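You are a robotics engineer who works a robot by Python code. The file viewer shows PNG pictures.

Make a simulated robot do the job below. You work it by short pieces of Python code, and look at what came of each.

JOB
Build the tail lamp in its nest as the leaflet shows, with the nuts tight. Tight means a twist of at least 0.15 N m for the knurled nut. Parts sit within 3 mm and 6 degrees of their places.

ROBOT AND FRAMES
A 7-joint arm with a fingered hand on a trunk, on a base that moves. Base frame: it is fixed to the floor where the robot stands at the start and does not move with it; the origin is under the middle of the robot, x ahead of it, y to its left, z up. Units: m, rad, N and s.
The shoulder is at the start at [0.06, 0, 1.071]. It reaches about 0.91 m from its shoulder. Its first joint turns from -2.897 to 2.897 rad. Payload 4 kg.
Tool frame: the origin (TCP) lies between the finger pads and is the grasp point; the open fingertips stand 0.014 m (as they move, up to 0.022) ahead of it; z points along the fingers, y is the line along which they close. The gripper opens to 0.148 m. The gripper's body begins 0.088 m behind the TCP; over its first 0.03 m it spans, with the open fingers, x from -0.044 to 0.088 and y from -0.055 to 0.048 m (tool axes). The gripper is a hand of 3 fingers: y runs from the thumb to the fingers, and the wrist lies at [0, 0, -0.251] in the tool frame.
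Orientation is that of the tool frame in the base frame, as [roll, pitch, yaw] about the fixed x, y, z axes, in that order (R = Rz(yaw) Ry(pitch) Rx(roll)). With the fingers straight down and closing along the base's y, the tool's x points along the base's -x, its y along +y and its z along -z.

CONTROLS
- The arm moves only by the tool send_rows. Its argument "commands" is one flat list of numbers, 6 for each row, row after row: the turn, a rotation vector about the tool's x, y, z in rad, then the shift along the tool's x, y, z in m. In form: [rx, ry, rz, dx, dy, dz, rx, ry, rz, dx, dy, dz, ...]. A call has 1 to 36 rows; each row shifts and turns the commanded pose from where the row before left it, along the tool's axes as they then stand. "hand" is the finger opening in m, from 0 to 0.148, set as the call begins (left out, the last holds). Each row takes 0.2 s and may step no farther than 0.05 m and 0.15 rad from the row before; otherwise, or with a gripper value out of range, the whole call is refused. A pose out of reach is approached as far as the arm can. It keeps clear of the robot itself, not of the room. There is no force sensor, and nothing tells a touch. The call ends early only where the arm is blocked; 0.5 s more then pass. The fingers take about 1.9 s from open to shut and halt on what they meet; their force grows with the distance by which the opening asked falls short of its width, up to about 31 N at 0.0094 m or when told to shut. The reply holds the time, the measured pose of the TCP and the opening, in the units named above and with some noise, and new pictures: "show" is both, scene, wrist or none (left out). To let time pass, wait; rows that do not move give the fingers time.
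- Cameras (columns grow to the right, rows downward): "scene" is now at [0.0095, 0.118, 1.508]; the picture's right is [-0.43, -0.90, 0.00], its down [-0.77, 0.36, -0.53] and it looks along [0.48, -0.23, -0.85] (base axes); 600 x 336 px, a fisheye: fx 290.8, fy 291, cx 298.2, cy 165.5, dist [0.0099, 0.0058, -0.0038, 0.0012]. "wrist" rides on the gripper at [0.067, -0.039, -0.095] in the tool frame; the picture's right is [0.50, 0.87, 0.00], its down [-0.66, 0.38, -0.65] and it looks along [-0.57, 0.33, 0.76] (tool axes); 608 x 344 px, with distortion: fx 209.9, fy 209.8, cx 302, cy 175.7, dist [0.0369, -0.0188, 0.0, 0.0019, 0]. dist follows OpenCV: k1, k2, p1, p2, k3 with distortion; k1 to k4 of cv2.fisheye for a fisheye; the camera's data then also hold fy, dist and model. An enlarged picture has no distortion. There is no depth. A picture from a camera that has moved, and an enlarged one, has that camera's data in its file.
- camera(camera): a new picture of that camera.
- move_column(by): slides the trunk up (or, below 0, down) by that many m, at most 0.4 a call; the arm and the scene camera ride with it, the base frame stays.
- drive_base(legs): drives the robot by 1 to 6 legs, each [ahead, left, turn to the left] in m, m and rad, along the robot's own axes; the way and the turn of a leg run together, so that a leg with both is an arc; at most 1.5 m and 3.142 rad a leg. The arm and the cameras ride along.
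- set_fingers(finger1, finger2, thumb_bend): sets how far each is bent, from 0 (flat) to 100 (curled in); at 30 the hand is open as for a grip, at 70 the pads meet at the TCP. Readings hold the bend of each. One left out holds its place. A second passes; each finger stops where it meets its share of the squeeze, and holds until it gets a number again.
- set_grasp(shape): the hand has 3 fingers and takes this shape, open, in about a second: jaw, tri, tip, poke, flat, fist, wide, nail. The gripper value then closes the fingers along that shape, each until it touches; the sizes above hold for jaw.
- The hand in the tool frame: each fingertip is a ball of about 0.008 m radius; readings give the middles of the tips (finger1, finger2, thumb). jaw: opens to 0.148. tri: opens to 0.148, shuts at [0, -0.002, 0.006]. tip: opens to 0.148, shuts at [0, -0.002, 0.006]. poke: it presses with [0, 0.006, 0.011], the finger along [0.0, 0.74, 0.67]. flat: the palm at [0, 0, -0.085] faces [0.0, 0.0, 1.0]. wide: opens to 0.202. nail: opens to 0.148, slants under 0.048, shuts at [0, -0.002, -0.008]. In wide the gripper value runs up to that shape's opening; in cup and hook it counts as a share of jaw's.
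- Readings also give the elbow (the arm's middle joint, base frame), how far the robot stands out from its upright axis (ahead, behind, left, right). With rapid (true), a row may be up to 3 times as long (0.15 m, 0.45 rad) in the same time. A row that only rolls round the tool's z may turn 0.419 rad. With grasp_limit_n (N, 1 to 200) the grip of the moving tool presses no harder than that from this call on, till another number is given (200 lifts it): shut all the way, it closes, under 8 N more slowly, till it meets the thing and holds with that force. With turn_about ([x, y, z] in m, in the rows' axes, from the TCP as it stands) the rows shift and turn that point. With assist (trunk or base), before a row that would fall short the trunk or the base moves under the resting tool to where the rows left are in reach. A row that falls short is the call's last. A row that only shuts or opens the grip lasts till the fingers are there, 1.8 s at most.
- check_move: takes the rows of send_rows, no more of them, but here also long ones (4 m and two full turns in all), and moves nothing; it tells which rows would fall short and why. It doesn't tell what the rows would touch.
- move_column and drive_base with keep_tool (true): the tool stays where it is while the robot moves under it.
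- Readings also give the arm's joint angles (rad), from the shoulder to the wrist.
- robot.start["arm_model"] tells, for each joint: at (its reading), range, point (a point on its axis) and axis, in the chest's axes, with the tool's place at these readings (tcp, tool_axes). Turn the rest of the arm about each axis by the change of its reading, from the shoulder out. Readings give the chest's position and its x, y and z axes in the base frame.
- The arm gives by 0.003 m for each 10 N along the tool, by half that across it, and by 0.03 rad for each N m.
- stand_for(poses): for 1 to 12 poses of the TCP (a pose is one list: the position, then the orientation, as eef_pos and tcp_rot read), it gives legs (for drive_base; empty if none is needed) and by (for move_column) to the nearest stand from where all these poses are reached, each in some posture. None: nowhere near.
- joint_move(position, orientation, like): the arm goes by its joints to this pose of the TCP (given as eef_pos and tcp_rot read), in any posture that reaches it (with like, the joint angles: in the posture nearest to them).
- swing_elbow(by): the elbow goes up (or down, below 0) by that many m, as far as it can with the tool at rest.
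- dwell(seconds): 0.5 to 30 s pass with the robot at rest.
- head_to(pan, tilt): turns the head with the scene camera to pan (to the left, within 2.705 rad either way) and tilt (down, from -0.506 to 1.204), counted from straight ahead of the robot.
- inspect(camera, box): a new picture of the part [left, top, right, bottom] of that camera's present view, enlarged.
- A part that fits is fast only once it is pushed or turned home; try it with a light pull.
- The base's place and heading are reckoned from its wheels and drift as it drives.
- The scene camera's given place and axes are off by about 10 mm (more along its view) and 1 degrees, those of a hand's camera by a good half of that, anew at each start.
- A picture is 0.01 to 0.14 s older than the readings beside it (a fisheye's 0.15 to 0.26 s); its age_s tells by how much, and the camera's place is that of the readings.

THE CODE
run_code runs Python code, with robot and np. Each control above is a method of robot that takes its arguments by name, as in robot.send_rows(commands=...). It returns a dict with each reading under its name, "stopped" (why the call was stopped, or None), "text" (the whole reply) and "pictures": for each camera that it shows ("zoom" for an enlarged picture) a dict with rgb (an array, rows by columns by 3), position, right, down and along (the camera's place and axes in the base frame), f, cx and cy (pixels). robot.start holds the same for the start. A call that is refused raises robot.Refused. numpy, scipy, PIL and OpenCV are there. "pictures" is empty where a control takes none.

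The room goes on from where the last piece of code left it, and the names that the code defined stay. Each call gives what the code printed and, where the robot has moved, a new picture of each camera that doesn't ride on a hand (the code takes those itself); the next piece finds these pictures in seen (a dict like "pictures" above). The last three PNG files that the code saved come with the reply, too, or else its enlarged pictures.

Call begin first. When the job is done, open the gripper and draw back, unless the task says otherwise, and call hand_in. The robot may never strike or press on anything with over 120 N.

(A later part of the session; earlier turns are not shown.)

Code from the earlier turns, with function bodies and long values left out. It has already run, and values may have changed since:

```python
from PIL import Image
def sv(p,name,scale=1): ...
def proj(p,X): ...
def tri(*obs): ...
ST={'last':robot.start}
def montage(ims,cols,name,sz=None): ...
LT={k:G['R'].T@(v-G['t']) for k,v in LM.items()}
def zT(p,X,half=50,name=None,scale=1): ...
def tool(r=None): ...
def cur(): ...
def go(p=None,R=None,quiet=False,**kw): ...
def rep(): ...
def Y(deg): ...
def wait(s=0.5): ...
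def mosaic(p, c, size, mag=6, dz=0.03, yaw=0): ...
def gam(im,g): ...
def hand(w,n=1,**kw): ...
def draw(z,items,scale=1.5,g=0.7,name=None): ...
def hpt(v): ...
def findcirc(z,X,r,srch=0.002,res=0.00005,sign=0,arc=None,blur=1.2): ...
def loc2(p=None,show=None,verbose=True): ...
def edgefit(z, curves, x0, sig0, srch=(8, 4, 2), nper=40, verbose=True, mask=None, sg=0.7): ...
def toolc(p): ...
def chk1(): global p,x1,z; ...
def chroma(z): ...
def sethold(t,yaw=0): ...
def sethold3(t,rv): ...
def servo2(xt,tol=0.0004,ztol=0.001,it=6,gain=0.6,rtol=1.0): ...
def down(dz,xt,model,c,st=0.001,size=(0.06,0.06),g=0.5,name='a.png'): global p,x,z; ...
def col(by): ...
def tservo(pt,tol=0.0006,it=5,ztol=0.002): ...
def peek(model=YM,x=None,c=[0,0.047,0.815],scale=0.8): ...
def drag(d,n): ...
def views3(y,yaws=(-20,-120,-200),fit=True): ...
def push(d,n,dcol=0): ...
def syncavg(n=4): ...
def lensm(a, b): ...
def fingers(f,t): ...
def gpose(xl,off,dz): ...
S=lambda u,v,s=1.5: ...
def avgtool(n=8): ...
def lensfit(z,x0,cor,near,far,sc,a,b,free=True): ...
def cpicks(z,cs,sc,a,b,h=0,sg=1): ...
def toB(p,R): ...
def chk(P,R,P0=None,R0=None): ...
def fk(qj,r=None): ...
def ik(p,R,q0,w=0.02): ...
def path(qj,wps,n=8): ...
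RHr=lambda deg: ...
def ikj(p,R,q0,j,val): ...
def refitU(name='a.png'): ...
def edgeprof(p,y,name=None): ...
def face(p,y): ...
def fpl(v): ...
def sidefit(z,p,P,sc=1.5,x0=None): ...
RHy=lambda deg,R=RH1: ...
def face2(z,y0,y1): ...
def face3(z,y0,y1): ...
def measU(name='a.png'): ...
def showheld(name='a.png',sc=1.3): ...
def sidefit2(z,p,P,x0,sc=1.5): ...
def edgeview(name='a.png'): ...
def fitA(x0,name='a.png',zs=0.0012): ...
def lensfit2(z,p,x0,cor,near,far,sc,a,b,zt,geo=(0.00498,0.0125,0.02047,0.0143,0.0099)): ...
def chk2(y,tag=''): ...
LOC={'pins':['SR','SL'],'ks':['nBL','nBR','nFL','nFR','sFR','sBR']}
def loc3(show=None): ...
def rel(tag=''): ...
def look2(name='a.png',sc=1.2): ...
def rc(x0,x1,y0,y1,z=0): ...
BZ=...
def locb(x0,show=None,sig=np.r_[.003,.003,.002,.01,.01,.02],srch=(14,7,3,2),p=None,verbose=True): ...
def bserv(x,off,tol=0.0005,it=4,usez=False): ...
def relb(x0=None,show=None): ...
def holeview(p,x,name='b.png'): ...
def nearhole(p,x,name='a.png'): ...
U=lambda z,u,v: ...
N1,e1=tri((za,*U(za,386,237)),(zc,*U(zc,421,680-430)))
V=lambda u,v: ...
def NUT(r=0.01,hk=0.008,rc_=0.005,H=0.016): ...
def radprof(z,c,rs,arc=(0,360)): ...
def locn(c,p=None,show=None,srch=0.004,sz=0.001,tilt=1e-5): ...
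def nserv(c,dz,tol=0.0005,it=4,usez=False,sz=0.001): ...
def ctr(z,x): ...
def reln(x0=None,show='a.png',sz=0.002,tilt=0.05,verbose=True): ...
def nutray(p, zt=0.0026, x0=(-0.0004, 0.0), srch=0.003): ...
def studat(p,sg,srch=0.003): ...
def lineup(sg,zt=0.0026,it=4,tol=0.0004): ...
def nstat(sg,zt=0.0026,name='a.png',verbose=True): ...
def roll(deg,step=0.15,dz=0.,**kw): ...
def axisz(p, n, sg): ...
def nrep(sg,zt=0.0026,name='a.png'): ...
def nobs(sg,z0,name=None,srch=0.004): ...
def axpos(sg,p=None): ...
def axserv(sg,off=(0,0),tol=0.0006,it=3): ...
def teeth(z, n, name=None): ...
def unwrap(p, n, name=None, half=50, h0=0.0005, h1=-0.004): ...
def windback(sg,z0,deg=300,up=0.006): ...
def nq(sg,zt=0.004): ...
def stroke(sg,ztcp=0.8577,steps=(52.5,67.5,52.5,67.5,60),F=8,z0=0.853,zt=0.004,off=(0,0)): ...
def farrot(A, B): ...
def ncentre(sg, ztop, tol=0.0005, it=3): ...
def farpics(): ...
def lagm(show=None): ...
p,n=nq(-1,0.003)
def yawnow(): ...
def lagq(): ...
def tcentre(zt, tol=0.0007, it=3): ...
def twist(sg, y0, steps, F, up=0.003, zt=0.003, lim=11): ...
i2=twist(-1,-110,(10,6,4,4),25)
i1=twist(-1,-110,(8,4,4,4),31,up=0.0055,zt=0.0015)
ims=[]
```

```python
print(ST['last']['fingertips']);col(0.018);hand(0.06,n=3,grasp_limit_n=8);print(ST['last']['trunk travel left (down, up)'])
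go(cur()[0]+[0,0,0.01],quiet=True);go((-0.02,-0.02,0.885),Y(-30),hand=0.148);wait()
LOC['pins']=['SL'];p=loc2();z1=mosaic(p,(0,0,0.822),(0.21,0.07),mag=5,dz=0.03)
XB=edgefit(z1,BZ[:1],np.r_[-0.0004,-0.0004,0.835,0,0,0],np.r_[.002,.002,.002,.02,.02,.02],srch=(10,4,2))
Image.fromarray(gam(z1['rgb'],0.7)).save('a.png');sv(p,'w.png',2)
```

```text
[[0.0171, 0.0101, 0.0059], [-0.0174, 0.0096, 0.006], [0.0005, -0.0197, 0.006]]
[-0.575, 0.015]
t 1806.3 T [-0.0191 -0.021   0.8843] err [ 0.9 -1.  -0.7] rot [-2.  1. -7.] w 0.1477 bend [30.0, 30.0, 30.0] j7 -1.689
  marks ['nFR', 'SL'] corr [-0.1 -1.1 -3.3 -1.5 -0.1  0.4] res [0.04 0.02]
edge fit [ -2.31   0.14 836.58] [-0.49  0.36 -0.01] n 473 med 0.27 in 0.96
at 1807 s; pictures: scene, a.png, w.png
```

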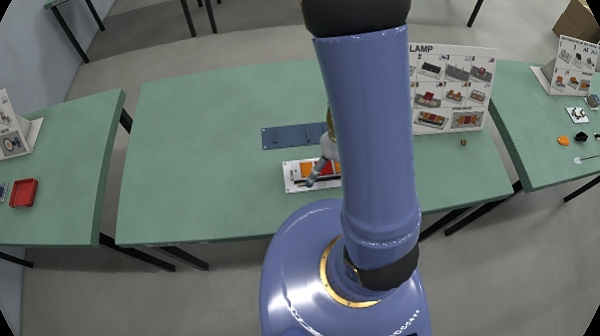

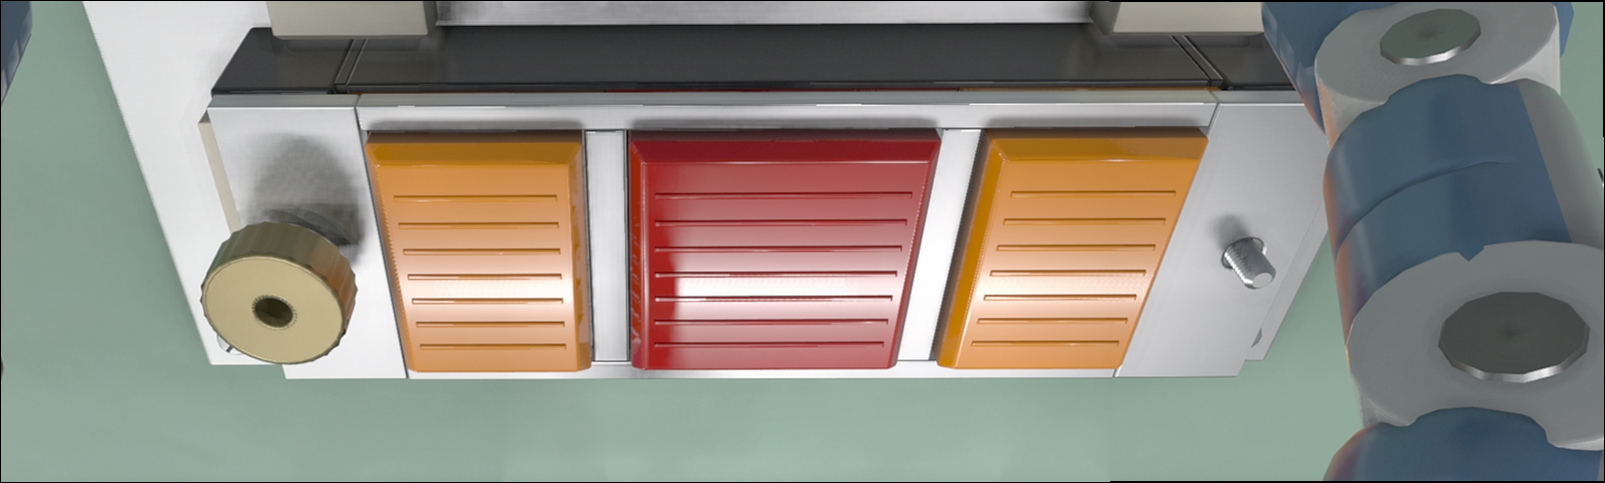

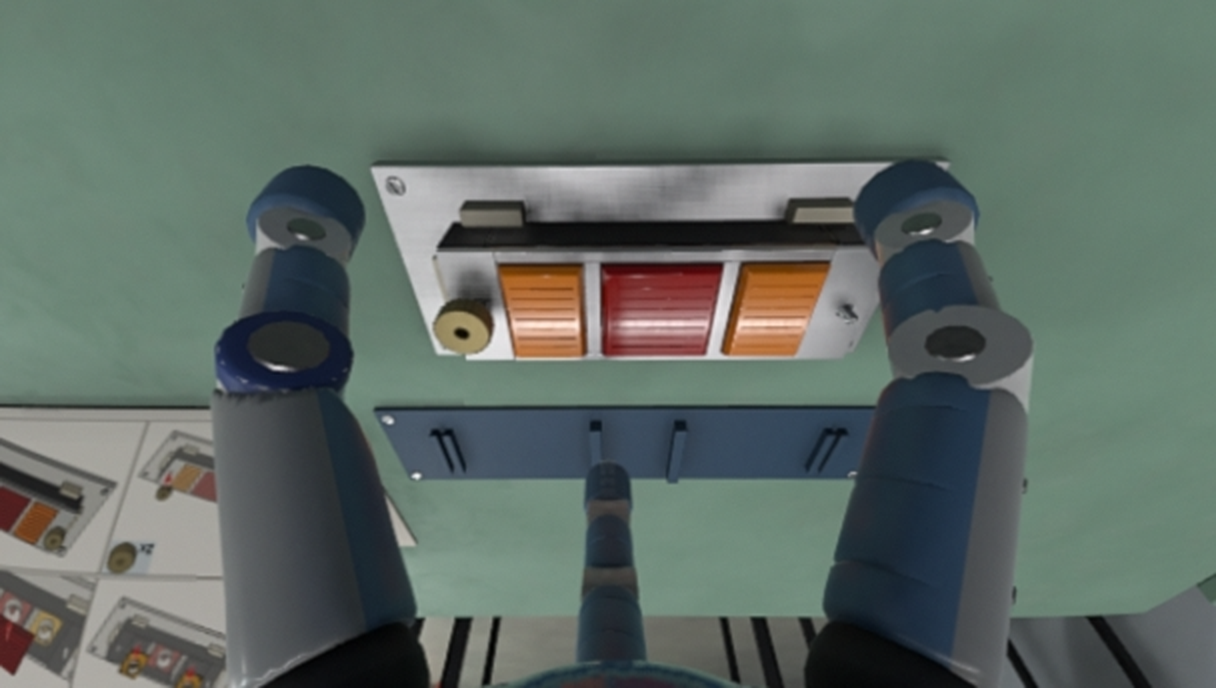

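```python
LOC['pins']=[];LOC['ks']=list(LT.keys());VW=[]
for P,yw in (((-0.03,0.0,0.90),-30),((0.0,0.03,0.90),-120),((0.03,0.0,0.90),-210)):
    go(P,Y(yw),quiet=True);wait();p=loc2();z=mosaic(p,(0,0,0.822),(0.21,0.07),mag=4,dz=0.03);VW.append((p,z))
    x=edgefit(z,BZ[:1],np.r_[-0.0004,-0.0004,0.835,0,0,0],np.r_[.002,.002,.002,.02,.02,.02],srch=(10,4,2))
XB=edgefit([v[1] for v in VW],[BZ[:1]]*3,np.r_[-0.0004,-0.0004,0.835,0,0,0],np.r_[.002,.002,.002,.02,.02,.02],srch=(10,4,2))
for v,nm in zip(VW,'abc'): draw(v[1],[(BZ[:1],XB,(255,0,0))],scale=1.2,name=nm+'.png')
```

```text
marks ['nBL', 'nFL', 'nFR', 'sFL', 'sFR', 'sBR'] corr [ 2.1  0.6  0.  -0.1  1.2 -0.5] res [0.11 0.04 0.06 0.04 0.39 0.2 ]
edge fit [ -1.66   1.14 836.18] [-0.52 -0.14 -0.23] n 528 med 0.22 in 0.96
  marks ['nBR', 'nFR', 'sFR', 'sBR'] corr [-1.   0.6  1.3 -0.1  0.3 -0.3] res [0.08 0.07 0.08 0.03]
edge fit [  1.22   0.36 834.44] [-0.29 -0.21  0.11] n 642 med 0.28 in 0.85
  marks ['nBR', 'nFL', 'sFL', 'sFR'] corr [ 2.2  2.8  1.5 -1.5  1.3 -0.9] res [0.21 0.05 0.01 0.09]
edge fit [  1.33   1.   835.51] [ 0.53 -1.11  0.31] n 587 med 0.62 in 0.91
edge fit [  1.11   0.76 835.26] [ 0.5  -0.6   0.32] n 1846 med 0.46 in 0.87
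at 1815 s; pictures: scene, a.png, b.png, c.png
```

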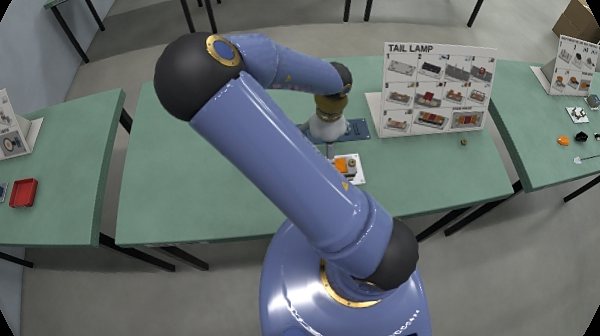

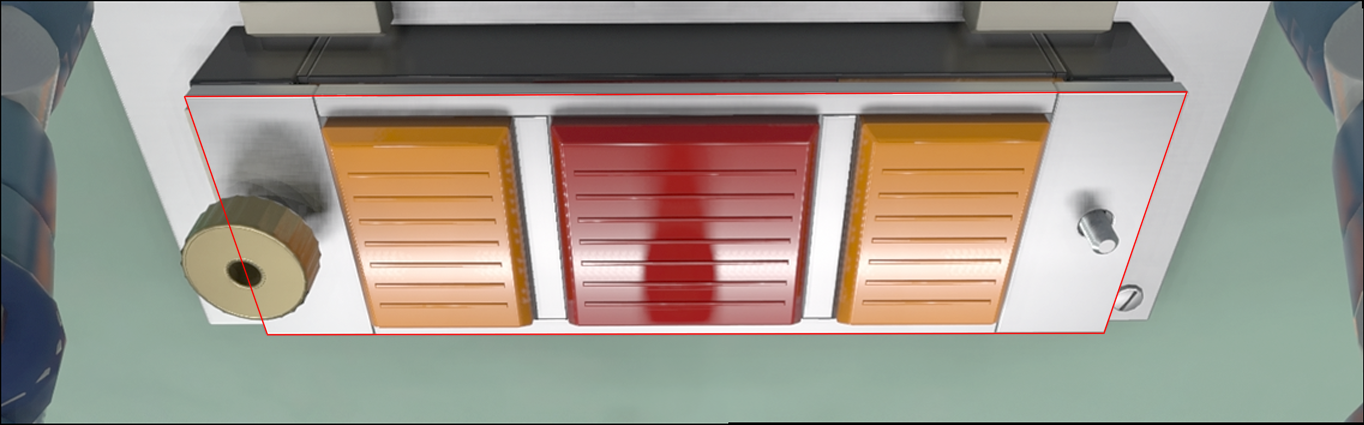

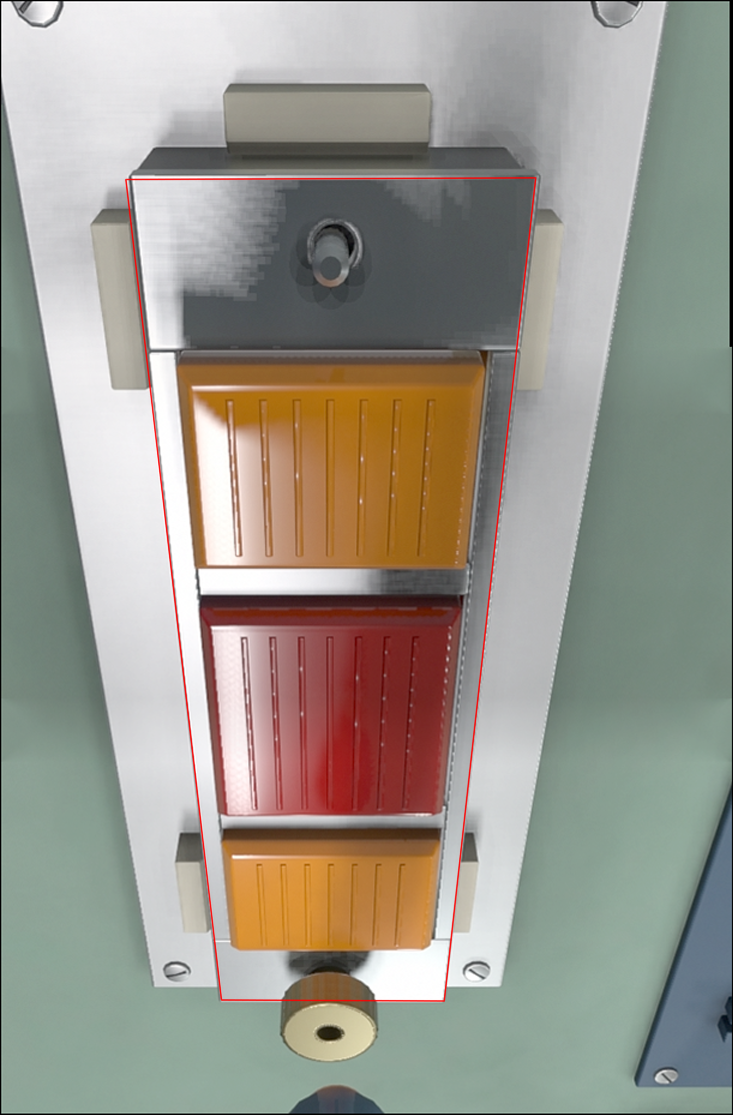

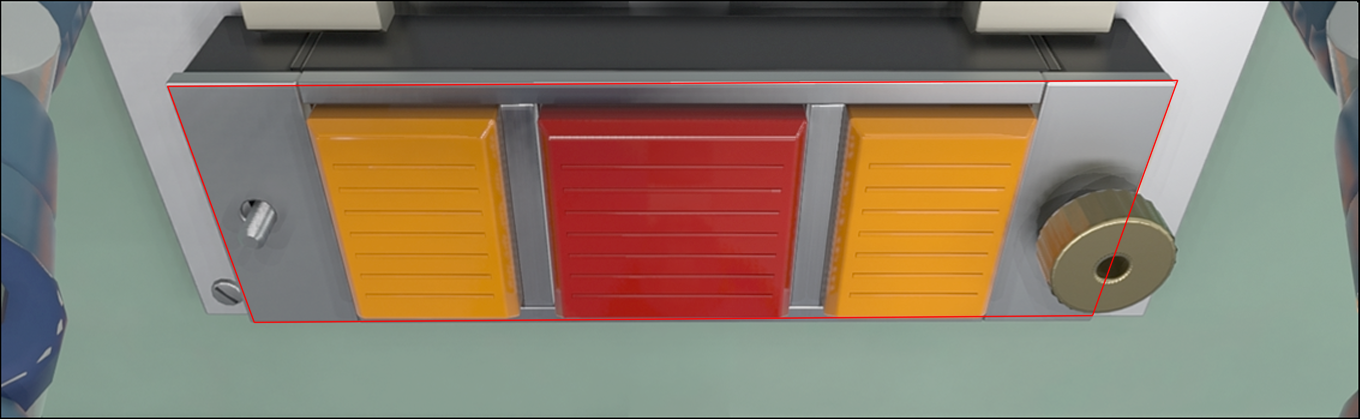

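```python
o1=[];o2=[];ims=[]
for p,z in VW:
    c,s,im=findcirc(z,hpt([0,0.07885,0.8436]),0.0015,srch=0.0025,res=0.00004);o1.append((z,*proj(z,c)[0]));ims.append(im)
    c2,s2,im=findcirc(z,hpt([0,-0.07885,0.8509]),0.00285,srch=0.003,res=0.00006,sign=1);o2.append((z,*proj(z,c2)[0]));ims.append(im);print((c*1000).round(2),s,(c2*1000).round(2),s2)
SLp,e=tri(*o1);NR,e2=tri(*o2);print(SLp*1000,e*1000,NR*1000+[0,0,.4],e2*1000);montage(ims,6,'a.png',(220,220))
```

```text
[  0.36  79.23 843.6 ] 0.68324494 [  0.64 -78.42 850.9 ] 0.8927839
[  0.67  79.17 843.6 ] 0.7255671 [  0.63 -78.48 850.9 ] 0.8269747
[  2.2   78.05 843.6 ] 0.46584043 [  0.18 -78.39 850.9 ] 0.8607006
[  0.916   79.114  842.5078] [0.6073 0.3081 0.531 ] [  0.5003 -78.2454 851.5468] [0.0713 0.1369 0.096 ]
at 1815 s; pictures: a.png
```

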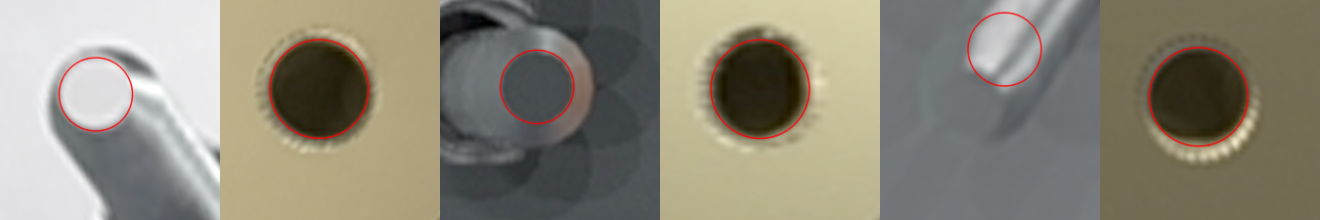

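```python
HX=np.r_[0.00052,0.0005,0,0,0,0];LOC['ks']=['nBL','nBR','nFL','nFR']
go((0.0,-0.05,0.91),Y(-90),quiet=True,hand=0.042);go((-0.02,-0.2,0.91),Y(-90),quiet=True);go((0.0,-0.49,0.88),Y(-90),quiet=True);wait();syncavg()
go((0.0438,-0.5004,0.845),Y(-90),step=0.01);wait()
c=np.r_[N1[:2],0.816];p,z,x=nserv(c,0.0028,sz=0.0006,it=3);sv(p,'w.png',2);print(ST['last']['trunk travel left (down, up)'],ST['last']['fingertips'])
```

```text
t 1828.5 T [ 0.0436 -0.5016  0.8448] err [-0.2 -1.2 -0.2] rot [ 1.  1. -2.] w 0.0419 bend [59.0, 59.0, 59.0] j7 -1.347
 nut [  44.59 -500.22  816.33] to go [  0.93  -0.88 -26.23]
 nut [  44.54 -500.19  816.4 ] to go [  0.98  -0.84 -26.25]
 nut [  44.45 -500.5   816.33] to go [  0.04   0.25 -26.97]
[-0.575, 0.015] [[0.0251, 0.0156, 0.0062], [-0.0252, 0.0136, 0.0065], [0.0004, -0.0298, 0.0059]]
at 1831 s; pictures: scene, a.png, w.png
```

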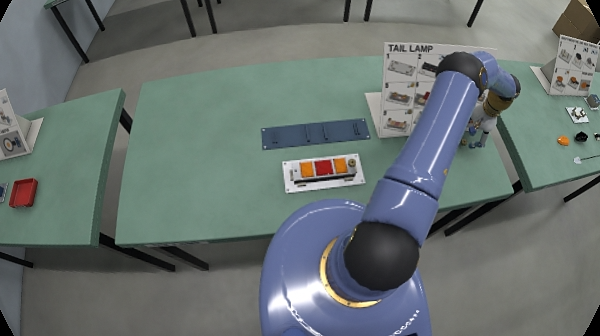

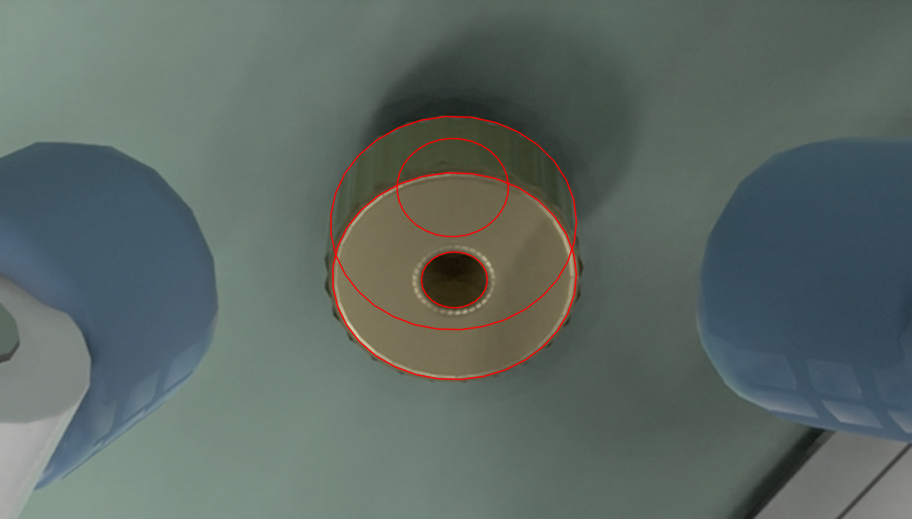

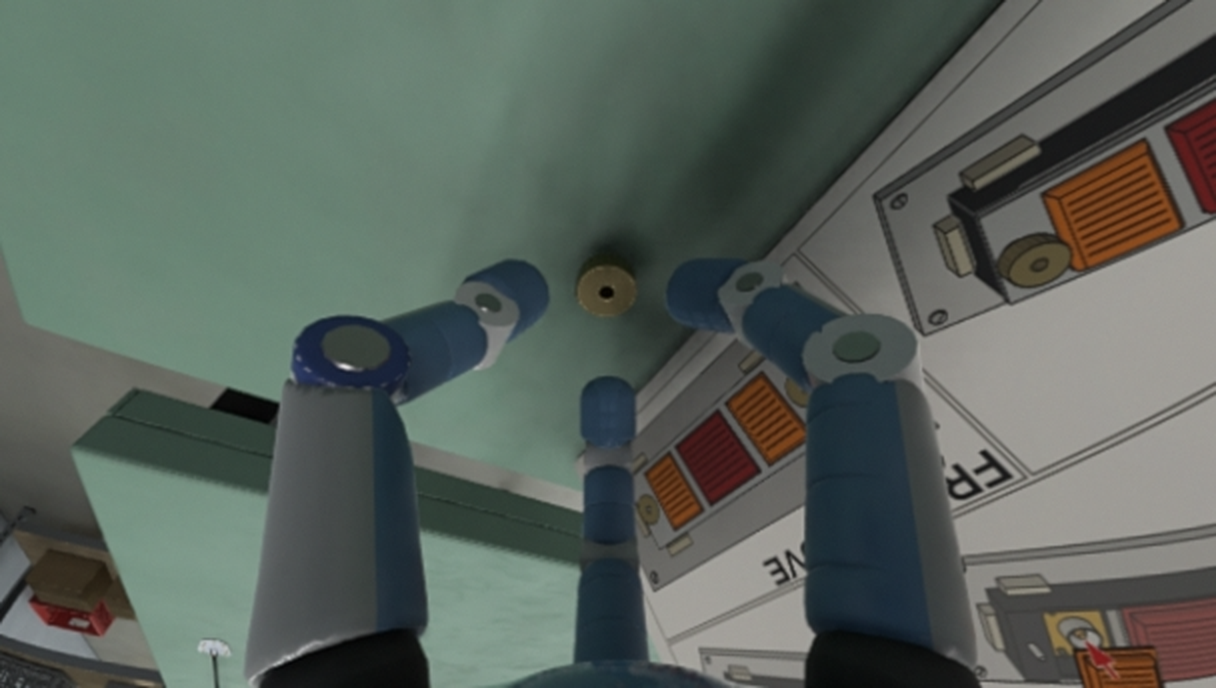

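```python
c=np.r_[x[:2],0.816]
col(-0.019);hand(0.031,n=3);wait(0.5);print(ST['last']['fingertips'])
p,z,x=nserv(c,0.0028,it=1,sz=0.0006,tol=0.001)
d=x[2]+0.0028-toolc(p)[0][2];col(d+0.002);p,z,x=nserv(c,0.0028,it=3,sz=0.0006);rep();print(ST['last']['fingertips']);sv(p,'w.png',2)
```

```text
[[0.02, 0.0116, 0.0061], [-0.0206, 0.0118, 0.0061], [-0.0001, -0.0233, 0.0064]]
 nut [  45.44 -499.99  815.96] to go [-0.11  0.25 -8.17]
 nut [  45.64 -499.88  815.91] to go [-0.39  0.47 -1.67]
 nut [  44.99 -500.02  816.27] to go [ 0.47  0.41 -1.36]
 nut [  45.01 -500.02  816.29] to go [ 0.5   0.42 -1.35]
 nut [  44.32 -499.3   817.58] to go [-0.59  0.7  -0.93]
t 1838.6 T [ 0.0449 -0.5018  0.8192] err [-0.6 -1.1 -0.6] rot [ 1. -2. -2.] w 0.0312 bend [62.0, 62.0, 61.0] j7 -1.351
[[0.02, 0.0116, 0.0061], [-0.0206, 0.0118, 0.0061], [-0.0001, -0.0233, 0.0064]]
at 1839 s; pictures: scene, a.png, w.png
```

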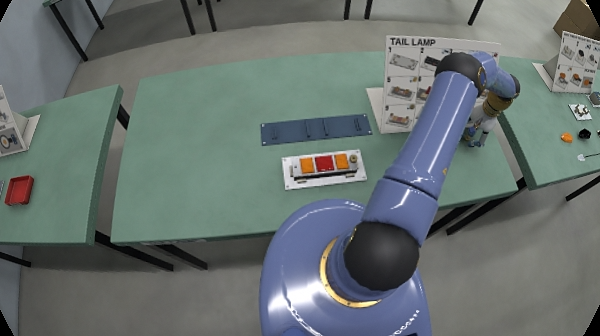

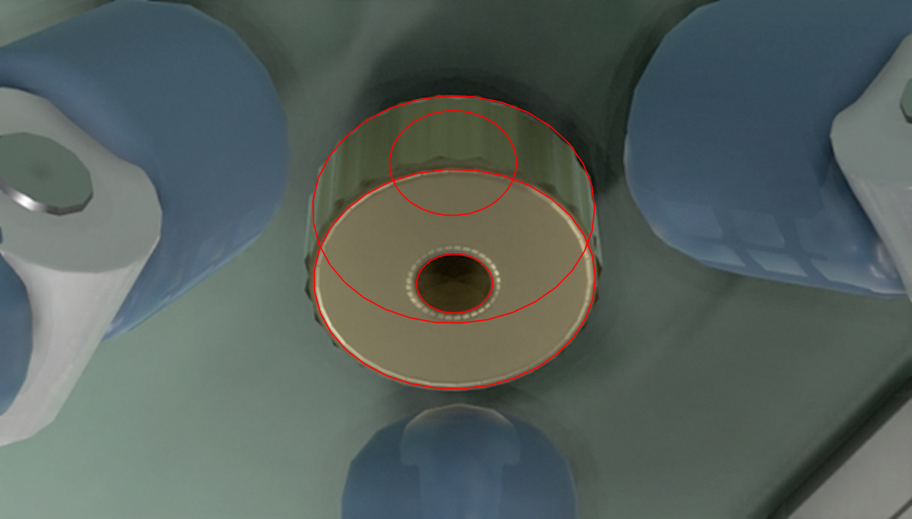

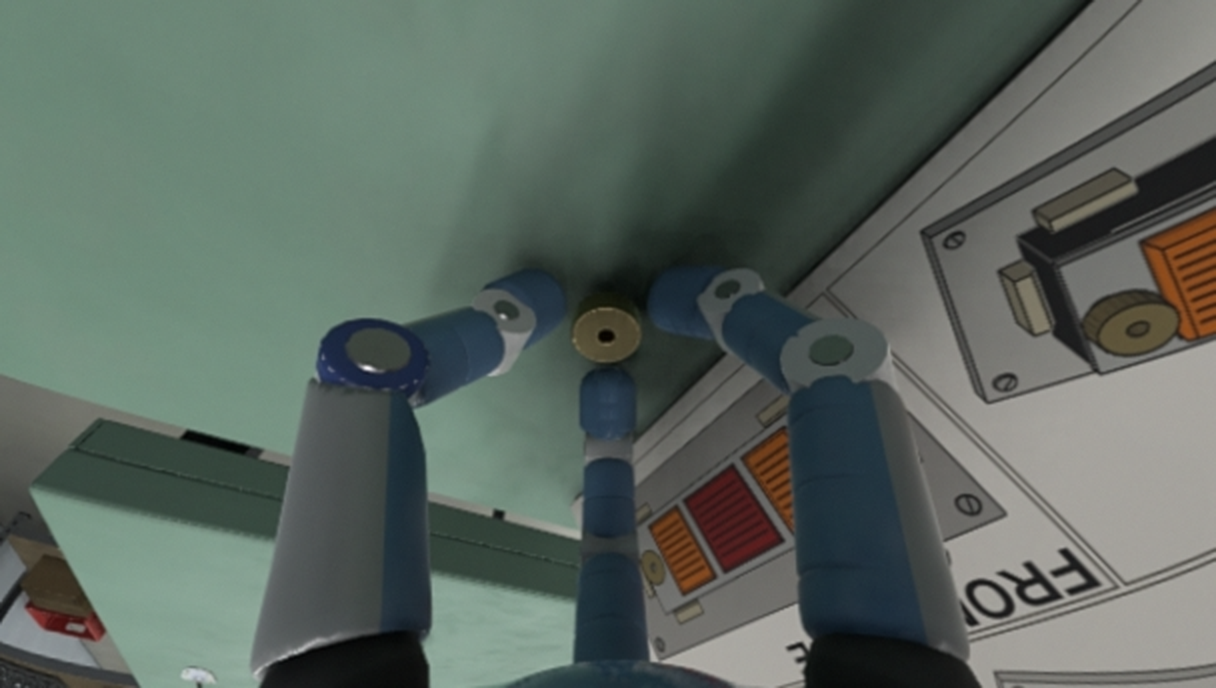

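```python
for i in range(3):
    p,z,x=locn(c,sz=0.0006);pt,Rt=toolc(p);d=x[:3]-(pt+Rt@[-0.0004,0.0002,0.0029]);print((d*1000).round(2))
    if np.hypot(*d[:2])<0.0006 or i==2: break
    go(cur()[0]+np.r_[d[:2]*0.6,0],quiet=True);wait(0.6)
if abs(d[2])>0.0004: col(max(d[2],-0.0018))
p,z,x=reln(np.r_[x[:2],0.816,0,0,0])
for w in (0.026,0.022,0.018):
    hand(w,n=3,grasp_limit_n=8);wait(0.5);p,z,x=reln()
col(0.004);p,z,x=reln()
for i in range(2): wait(3);p,z,x=reln()
```

```text
[-0.76  1.02 -0.93]
[ 0.09 -0.24 -2.01]
t 1840.8 in tool [-0.75  0.29  2.8 ] axis [ 0.9 -1.1] z 0.8164 0.0312 [[0.02, 0.0116, 0.0061], [-0.0206, 0.0118, 0.0061], [-0.0001, -0.0233, 0.0064]]
t 1842.6 in tool [-1.15  0.12  2.73] axis [ 1.1 -1.1] z 0.8164 0.0261 [[0.0188, 0.0109, 0.0062], [-0.0194, 0.0117, 0.0062], [-0.0003, -0.0217, 0.0055]]
t 1844.4 in tool [-1.44 -1.07  2.92] axis [ 1.  -2.7] z 0.8164 0.0223 [[0.0136, 0.0085, 0.0039], [-0.015, 0.0085, 0.005], [-0.0002, -0.019, 0.0063]]
t 1845.7 in tool [-1.64 -1.06  2.79] axis [ 0.5 -3.7] z 0.8163 0.021 [[0.0132, 0.007, 0.0049], [-0.0138, 0.0075, 0.0051], [-0.0002, -0.018, 0.0057]]
t 1846.8 in tool [-1.36 -1.36  2.79] axis [ 0.7 -3.2] z 0.8198 0.0207 [[0.0132, 0.007, 0.0049], [-0.0128, 0.0066, 0.0052], [-0.0002, -0.018, 0.0057]]
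t 1849.8 in tool [-1.2  -1.62  2.68] axis [ 0.3 -3. ] z 0.8199 0.0207 [[0.0132, 0.007, 0.0049], [-0.0128, 0.0066, 0.0052], [-0.0002, -0.018, 0.0057]]
t 1852.8 in tool [-1.39 -1.52  2.84] axis [ 0.9 -3.5] z 0.8197 0.0207 [[0.0132, 0.007, 0.0049], [-0.0128, 0.0066, 0.0052], [-0.0002, -0.018, 0.0057]]
at 1853 s; pictures: scene, a.png
```

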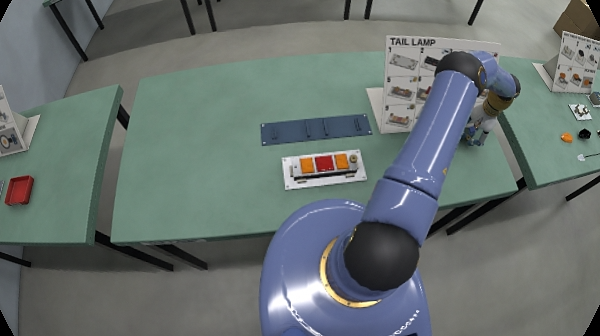

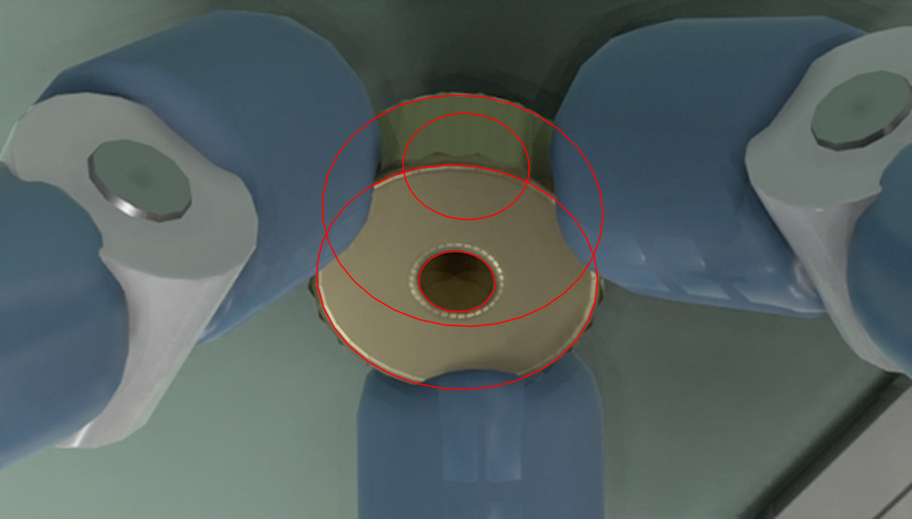

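```python
col(-0.0038);p,z,x=reln()
for w in (0.023,0.028): hand(w,n=3);wait(0.5)
p,z,x=reln();c=np.r_[x[:2],0.816]
for i in range(4):
    p,z,x=locn(c,sz=0.0006);pt,Rt=toolc(p);d=x[:3]-(pt+Rt@[-0.0003,0.0002,0.0029]);print((d*1000).round(2))
    if np.hypot(*d[:2])<0.0005 or i==3: break
    go(cur()[0]+np.r_[d[:2]*0.6,0],quiet=True);wait(0.6)
if abs(d[2])>0.0004: col(np.clip(d[2],-0.0018,0.0018))
p,z,x=reln(np.r_[x[:2],0.816,0,0,0])
for w in (0.0245,0.0212,0.018):
    hand(w,n=3,grasp_limit_n=8);wait(0.5);p,z,x=reln()
```

```text
t 1853.9 in tool [-1.25 -1.61  2.94] axis [ 1.5 -3.2] z 0.8157 0.0201 [[0.0132, 0.007, 0.0049], [-0.0143, 0.0072, 0.0046], [-0.0002, -0.018, 0.0057]]
t 1856.6 in tool [-1.26 -1.41  3.22] axis [ 0.6 -1.1] z 0.8155 0.0275 [[0.0189, 0.0109, 0.0057], [-0.0184, 0.0112, 0.0056], [0.0, -0.0217, 0.0067]]
[-1.84 -0.52  0.25]
[-0.41 -0.42  0.05]
[-0.31  0.49  0.15]
[ 0.23 -0.36  1.14]
t 1861.1 in tool [-1.44  0.72  4.16] axis [ 1. -1.] z 0.8157 0.0275 [[0.0189, 0.0109, 0.0057], [-0.0184, 0.0112, 0.0056], [0.0, -0.0217, 0.0067]]
t 1862.3 in tool [-1.52  0.76  4.23] axis [ 1.3 -0.9] z 0.8155 0.0254 [[0.0179, 0.0097, 0.0062], [-0.0165, 0.0099, 0.0064], [0.0009, -0.0199, 0.0058]]
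t 1864.2 in tool [-0.87 -0.46  3.97] axis [ 1.8 -2.9] z 0.8158 0.0214 [[0.0137, 0.008, 0.0056], [-0.0147, 0.0081, 0.0052], [0.0004, -0.0177, 0.0047]]
t 1865.5 in tool [-0.83 -0.79  3.47] axis [-0.1 -3. ] z 0.8162 0.0216 [[0.0127, 0.0076, 0.0036], [-0.0131, 0.0081, 0.0054], [0.0002, -0.0172, 0.0049]]
at 1865 s; pictures: scene, a.png
```

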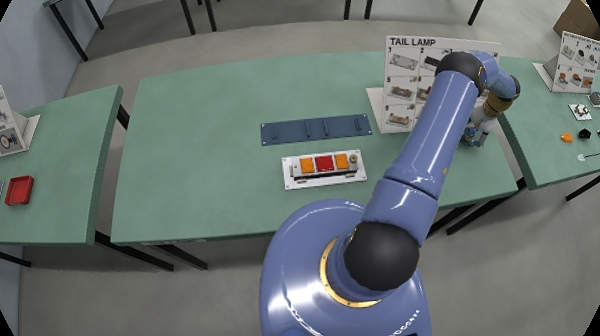

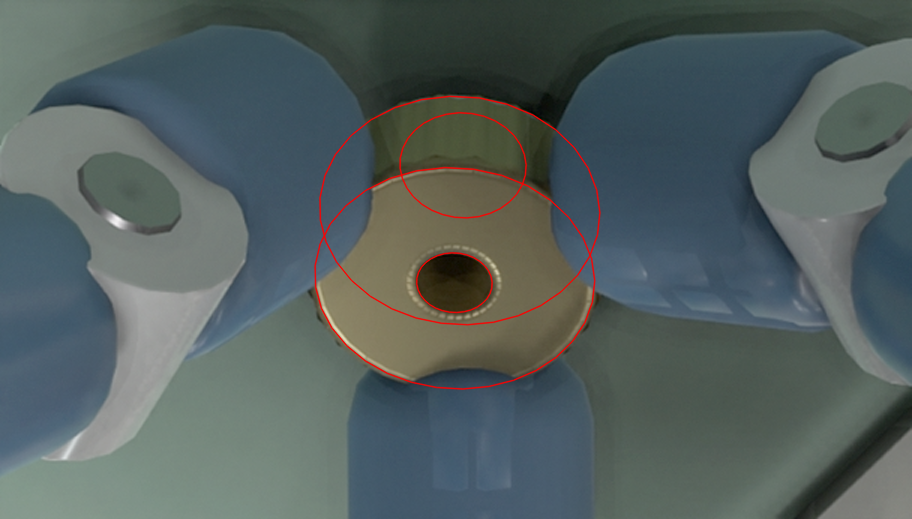

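```python
for w in (0.023,0.0265): hand(w,n=3);wait(0.5)
p,z,x=reln();c=np.r_[x[:2],0.816]
for i in range(5):
    p,z,x=locn(c,sz=0.002);pt,Rt=toolc(p);d=x[:3]-(pt+Rt@[-0.0008,-0.0006,0.0025]);print((d*1000).round(2))
    if np.hypot(*d[:2])<0.0005 or i==4: break
    go(cur()[0]+np.r_[d[:2]*0.6,0],quiet=True);wait(0.6)
if abs(d[2])>0.0004: col(np.clip(d[2],-0.002,0.002))
p,z,x=reln(np.r_[x[:2],0.816,0,0,0])
for w in (0.023,0.0185):
    hand(w,n=3,grasp_limit_n=8);wait(0.5);p,z,x=reln()
```

```text
t 1868.5 in tool [-1.67 -0.82  4.24] axis [ 0.8 -0. ] z 0.8155 0.0269 [[0.0159, 0.009, 0.0046], [-0.0165, 0.0092, 0.005], [-0.0007, -0.0199, 0.0047]]
[-0.38 -0.57 -1.3 ]
[-0.33 -0.63 -2.14]
[-0.35  0.44 -1.86]
[-0.35  0.42 -1.86]
[ 0.4  -0.51 -1.39]
t 1873.7 in tool [-1.62 -0.08  3.11] axis [ 1.3 -1. ] z 0.8153 0.0274 [[0.0181, 0.0099, 0.0063], [-0.0178, 0.0094, 0.0047], [-0.0009, -0.0215, 0.0056]]
t 1875.5 in tool [-1.63 -0.27  3.64] axis [ 0.9 -0.9] z 0.815 0.0221 [[0.0146, 0.0074, 0.0046], [-0.0143, 0.0086, 0.0045], [0.0001, -0.0176, 0.0046]]
t 1876.8 in tool [-1.78 -0.1   3.13] axis [ 0.8 -1.2] z 0.8151 0.0222 [[0.0133, 0.0079, 0.0055], [-0.0138, 0.0084, 0.005], [0.0003, -0.0172, 0.0057]]
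at 1877 s; pictures: scene, a.png
```

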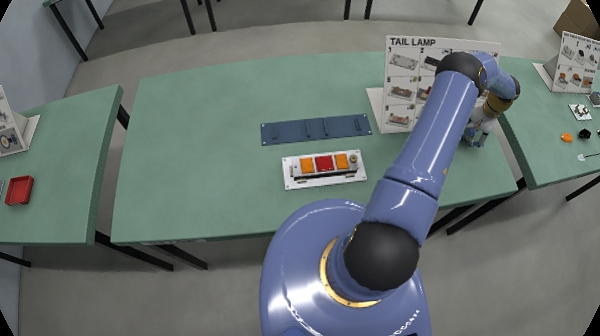

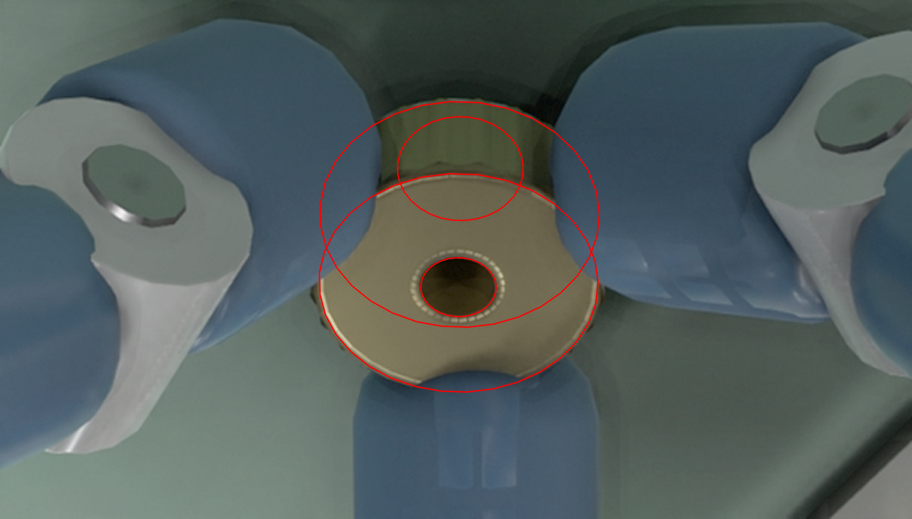

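```python
col(0.004);p,z,x=reln()
for i in range(3): wait(3);p,z,x=reln()
pt,Rt=toolc(p);zt2=(Rt.T@(x[:3]-pt))[2]
if zt2<0.0038:
    col(0.021);go((0.0,-0.46,0.845),Y(-90),step=0.015,quiet=True);wait(0.5);p,z,x=reln()
    go((-0.04,-0.19,0.845),Y(-50),step=0.02);wait(0.5);p,z,x=reln()
print(ST['last']['trunk travel left (down, up)'])
```

```text
t 1877.9 in tool [-1.46 -0.46  3.  ] axis [ 0.2 -1.3] z 0.82 0.0221 [[0.0129, 0.007, 0.0051], [-0.0138, 0.0084, 0.005], [0.0003, -0.0172, 0.0057]]
t 1880.9 in tool [-1.39 -0.74  3.07] axis [ 1.7 -1.8] z 0.8199 0.021 [[0.0129, 0.007, 0.0051], [-0.0143, 0.0066, 0.0045], [0.0003, -0.0172, 0.0057]]
t 1883.9 in tool [-1.38 -0.55  3.23] axis [-0.3 -0.5] z 0.8198 0.0207 [[0.0129, 0.007, 0.0051], [-0.0147, 0.0084, 0.0049], [0.0003, -0.0172, 0.0057]]
t 1886.9 in tool [-1.37  0.08  3.34] axis [0.  0.9] z 0.8196 0.021 [[0.0132, 0.0073, 0.0045], [-0.0147, 0.0084, 0.0049], [0.0003, -0.0172, 0.0057]]
t 1890.0 in tool [-1.56  0.19  3.58] axis [ 1.5 -0.1] z 0.8434 0.0213 [[0.0132, 0.0073, 0.0045], [-0.0147, 0.0084, 0.0049], [0.0003, -0.0172, 0.0057]]
t 1893.2 T [-0.0406 -0.1891  0.8443] err [-0.6  0.9 -0.7] rot [2. 1. 7.] w 0.0213 bend [66.0, 66.0, 64.0] j7 -2.087
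t 1893.7 in tool [-1.39  0.33  3.43] axis [2.3 4.1] z 0.8406 0.0212 [[0.0132, 0.008, 0.0057], [-0.0147, 0.0084, 0.0049], [0.0001, -0.0152, 0.0043]]
[-0.573, 0.017]
at 1894 s; pictures: scene, a.png
```

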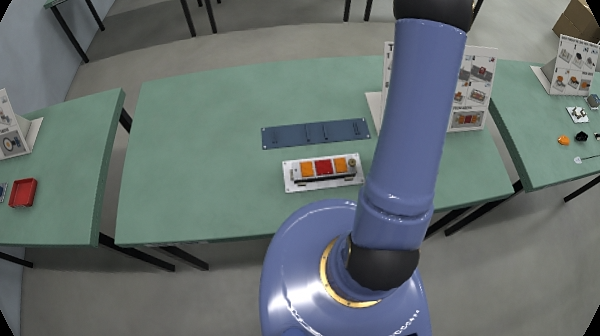

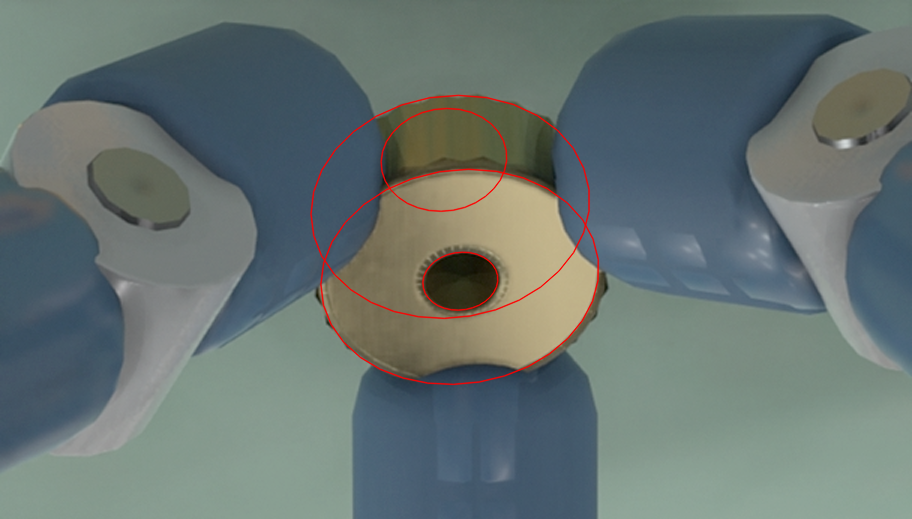

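```python
go((-0.06,-0.13,0.86),Y(-40),step=0.015,quiet=True);go((-0.055,0.06,0.862),Y(15),step=0.015,quiet=True);go((-0.04,0.075,0.879),Y(25),step=0.008,quiet=True);go((0,0.079,0.879),Y(35),step=0.008);wait(0.6)
LOC['pins']=[];p,n,c=lineup(1,zt=0.0033);print(ST['last']['joint angles'],ST['last']['trunk travel left (down, up)']);rep();sv(p,'w.png',2)
z=zT(p,n-[0,0,0.004],35);sv(z,'b.png',2)
```

```text
FELL SHORT 0.15592218790495485 0.7753142514734856 t: 1896.2
eef_pos: [0.4218, -0.2095, 0.861]
tcp_rot: [-3.137, -0.01, 2.416]
gripper_width: 0.0218
shape: jaw
bend: [66.0, 66.0, 64.0]
fingertips: [[0.0152, 0.008, 0.0054], [-0.0144, 0.0073, 0.0043], [0.0001, -0.0152, 0.0043]]
joint angles: [0.037, 0.466, -0.333, 2.559, 0.778, 0.208, -2.143]
elbow: [0.3763, -0.1282, 1.4232]
out of reach, approached as far as the arm can: row 3 (row 3: joint 4 at its end (1 is at the shoulder); short by 0.008 m and 0.035 rad)
joints allow a turn about the tool's z of: [5.585, -2.793]
trunk travel left (down, up): [-0.573, 0.017]
robot x, y, heading: [0.1417, -0.0644, -0.195]
stands out: [0.361, 0.321, 0.326, 0.309]
chest position: [0.143, -0.0658, 1.1378]
chest axes: [[0.9816, -0.1907, 0.0], [0.1907, 0.9816, 0.0], [0.0, 0.0, 1.0]]
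head pan, tilt: [-0.152, 1.08]
Traceback (most recent call last):
  File "code282", line 1, in <module>
    go((-0.06,-0.13,0.86),Y(-40),step=0.015,quiet=True);go((-0.055,0.06,0.862),Y(15),step=0.015,quiet=True);go((-0.04,0.075,0.879),Y(25),step=0.008,quiet=True);go((0,0.079,0.879),Y(35),step=0.008);wait(0.6)
                                                        ~~^^^^^^^^^^^^^^^^^^^^^^^^^^^^^^^^^^^^^^^^^^^^^^^^^
  File "code23", line 50, in go
    r=goto(G['R']@p+G['t'],G['R']@R,quiet=True,**kw)
  File "code4", line 32, in goto
    r=send(mkrows(CMD['p'],CMD['R'],p,R,step,rstep),**kw)
  File "code25", line 18, in send
    print('FELL SHORT',e,er,r['text']); sync(r); raise RuntimeError('move fell short')
                                                 ^^^^^^^^^^^^^^^^^^^^^^^^^^^^^^^^^^^^^
RuntimeError: move fell short
at 1896 s; pictures: scene
```

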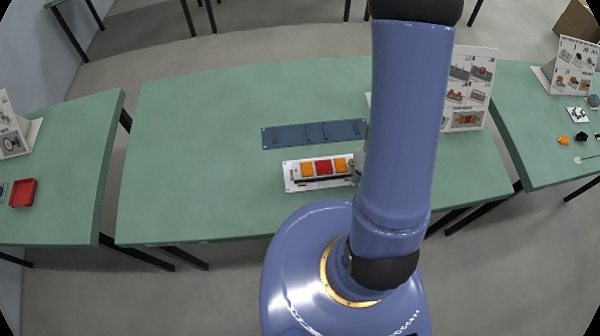

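```python
wait(0.5);rep();p,z,x=reln()
pc,Rc=cur();go((pc[0]+0.005,pc[1]-0.01,0.882),Rc,step=0.006);go((0.0,-0.09,0.884),Y(-25),step=0.01);wait(0.5);syncavg()
go((0.005,0.0,0.882),Y(5),step=0.012,quiet=True);go((0,0.079,0.879),Y(35),step=0.012);wait(0.6)
LOC['pins']=[];p,n,c=lineup(1,zt=0.0033);print(ST['last']['joint angles'],ST['last']['trunk travel left (down, up)']);rep();sv(p,'w.png',2)
z=zT(p,n-[0,0,0.004],35);sv(z,'b.png',2)
```

```text
t 1896.7 T [-0.0587 -0.0959  0.8611] err [0.1 0.  0.1] rot [-1. -4. -0.] w 0.0213 bend [66.0, 66.0, 64.0] j7 -2.143
t 1896.7 in tool [-3.62  1.39  6.46] axis [1.4 0.7] z 0.8539 0.0213 [[0.0127, 0.0077, 0.0049], [-0.0139, 0.008, 0.0048], [0.0003, -0.0162, 0.005]]
t 1897.8 T [-0.0533 -0.1059  0.8821] err [0.4 0.  0.1] rot [-1. -3. -0.] w 0.0213 bend [66.0, 66.0, 64.0] j7 -2.059
t 1899.5 T [ 0.0008 -0.0889  0.8832] err [ 0.8  1.1 -0.8] rot [-5. -2.  4.] w 0.0213 bend [66.0, 66.0, 64.0] j7 -1.969
t 1908.2 T [0.0009 0.0769 0.88  ] err [ 0.9 -2.1  1. ] rot [ 5.  0. -6.] w 0.0221 bend [67.0, 66.0, 64.0] j7 -2.234
nut in tool [-1.67  0.14  3.3 ] stud [  0.01  79.35 843.6 ] 0.55 to go [ -1.96   1.63 -16.77]
nut in tool [-1.67  0.15  3.3 ] stud [ -0.22  79.1  843.6 ] 0.62 to go [  0.45  -0.71 -16.77]
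nut in tool [-1.67  0.14  3.3 ] stud [  0.09  79.08 843.6 ] 0.52 to go [ -0.39  -1.08 -17.42]
nut in tool [-1.6   0.22  3.3 ] stud [  0.09  79.17 843.6 ] 0.59 to go [  0.75  -0.41 -17.05]
nut in tool [-1.61  0.22  3.3 ] stud [  0.52  76.35 843.6 ] 0.45 to go [  0.05  -3.04 -17.95]
[-0.506, 0.457, -0.257, 2.379, 0.363, 0.335, -2.224] [-0.573, 0.017]
t 1913.2 T [0.0001 0.0803 0.88  ] err [1.5 1.1 1. ] rot [ 7. -1. -6.] w 0.0215 bend [66.0, 66.0, 64.0] j7 -2.224
at 1913 s; pictures: scene, a.png, w.png, b.png
```

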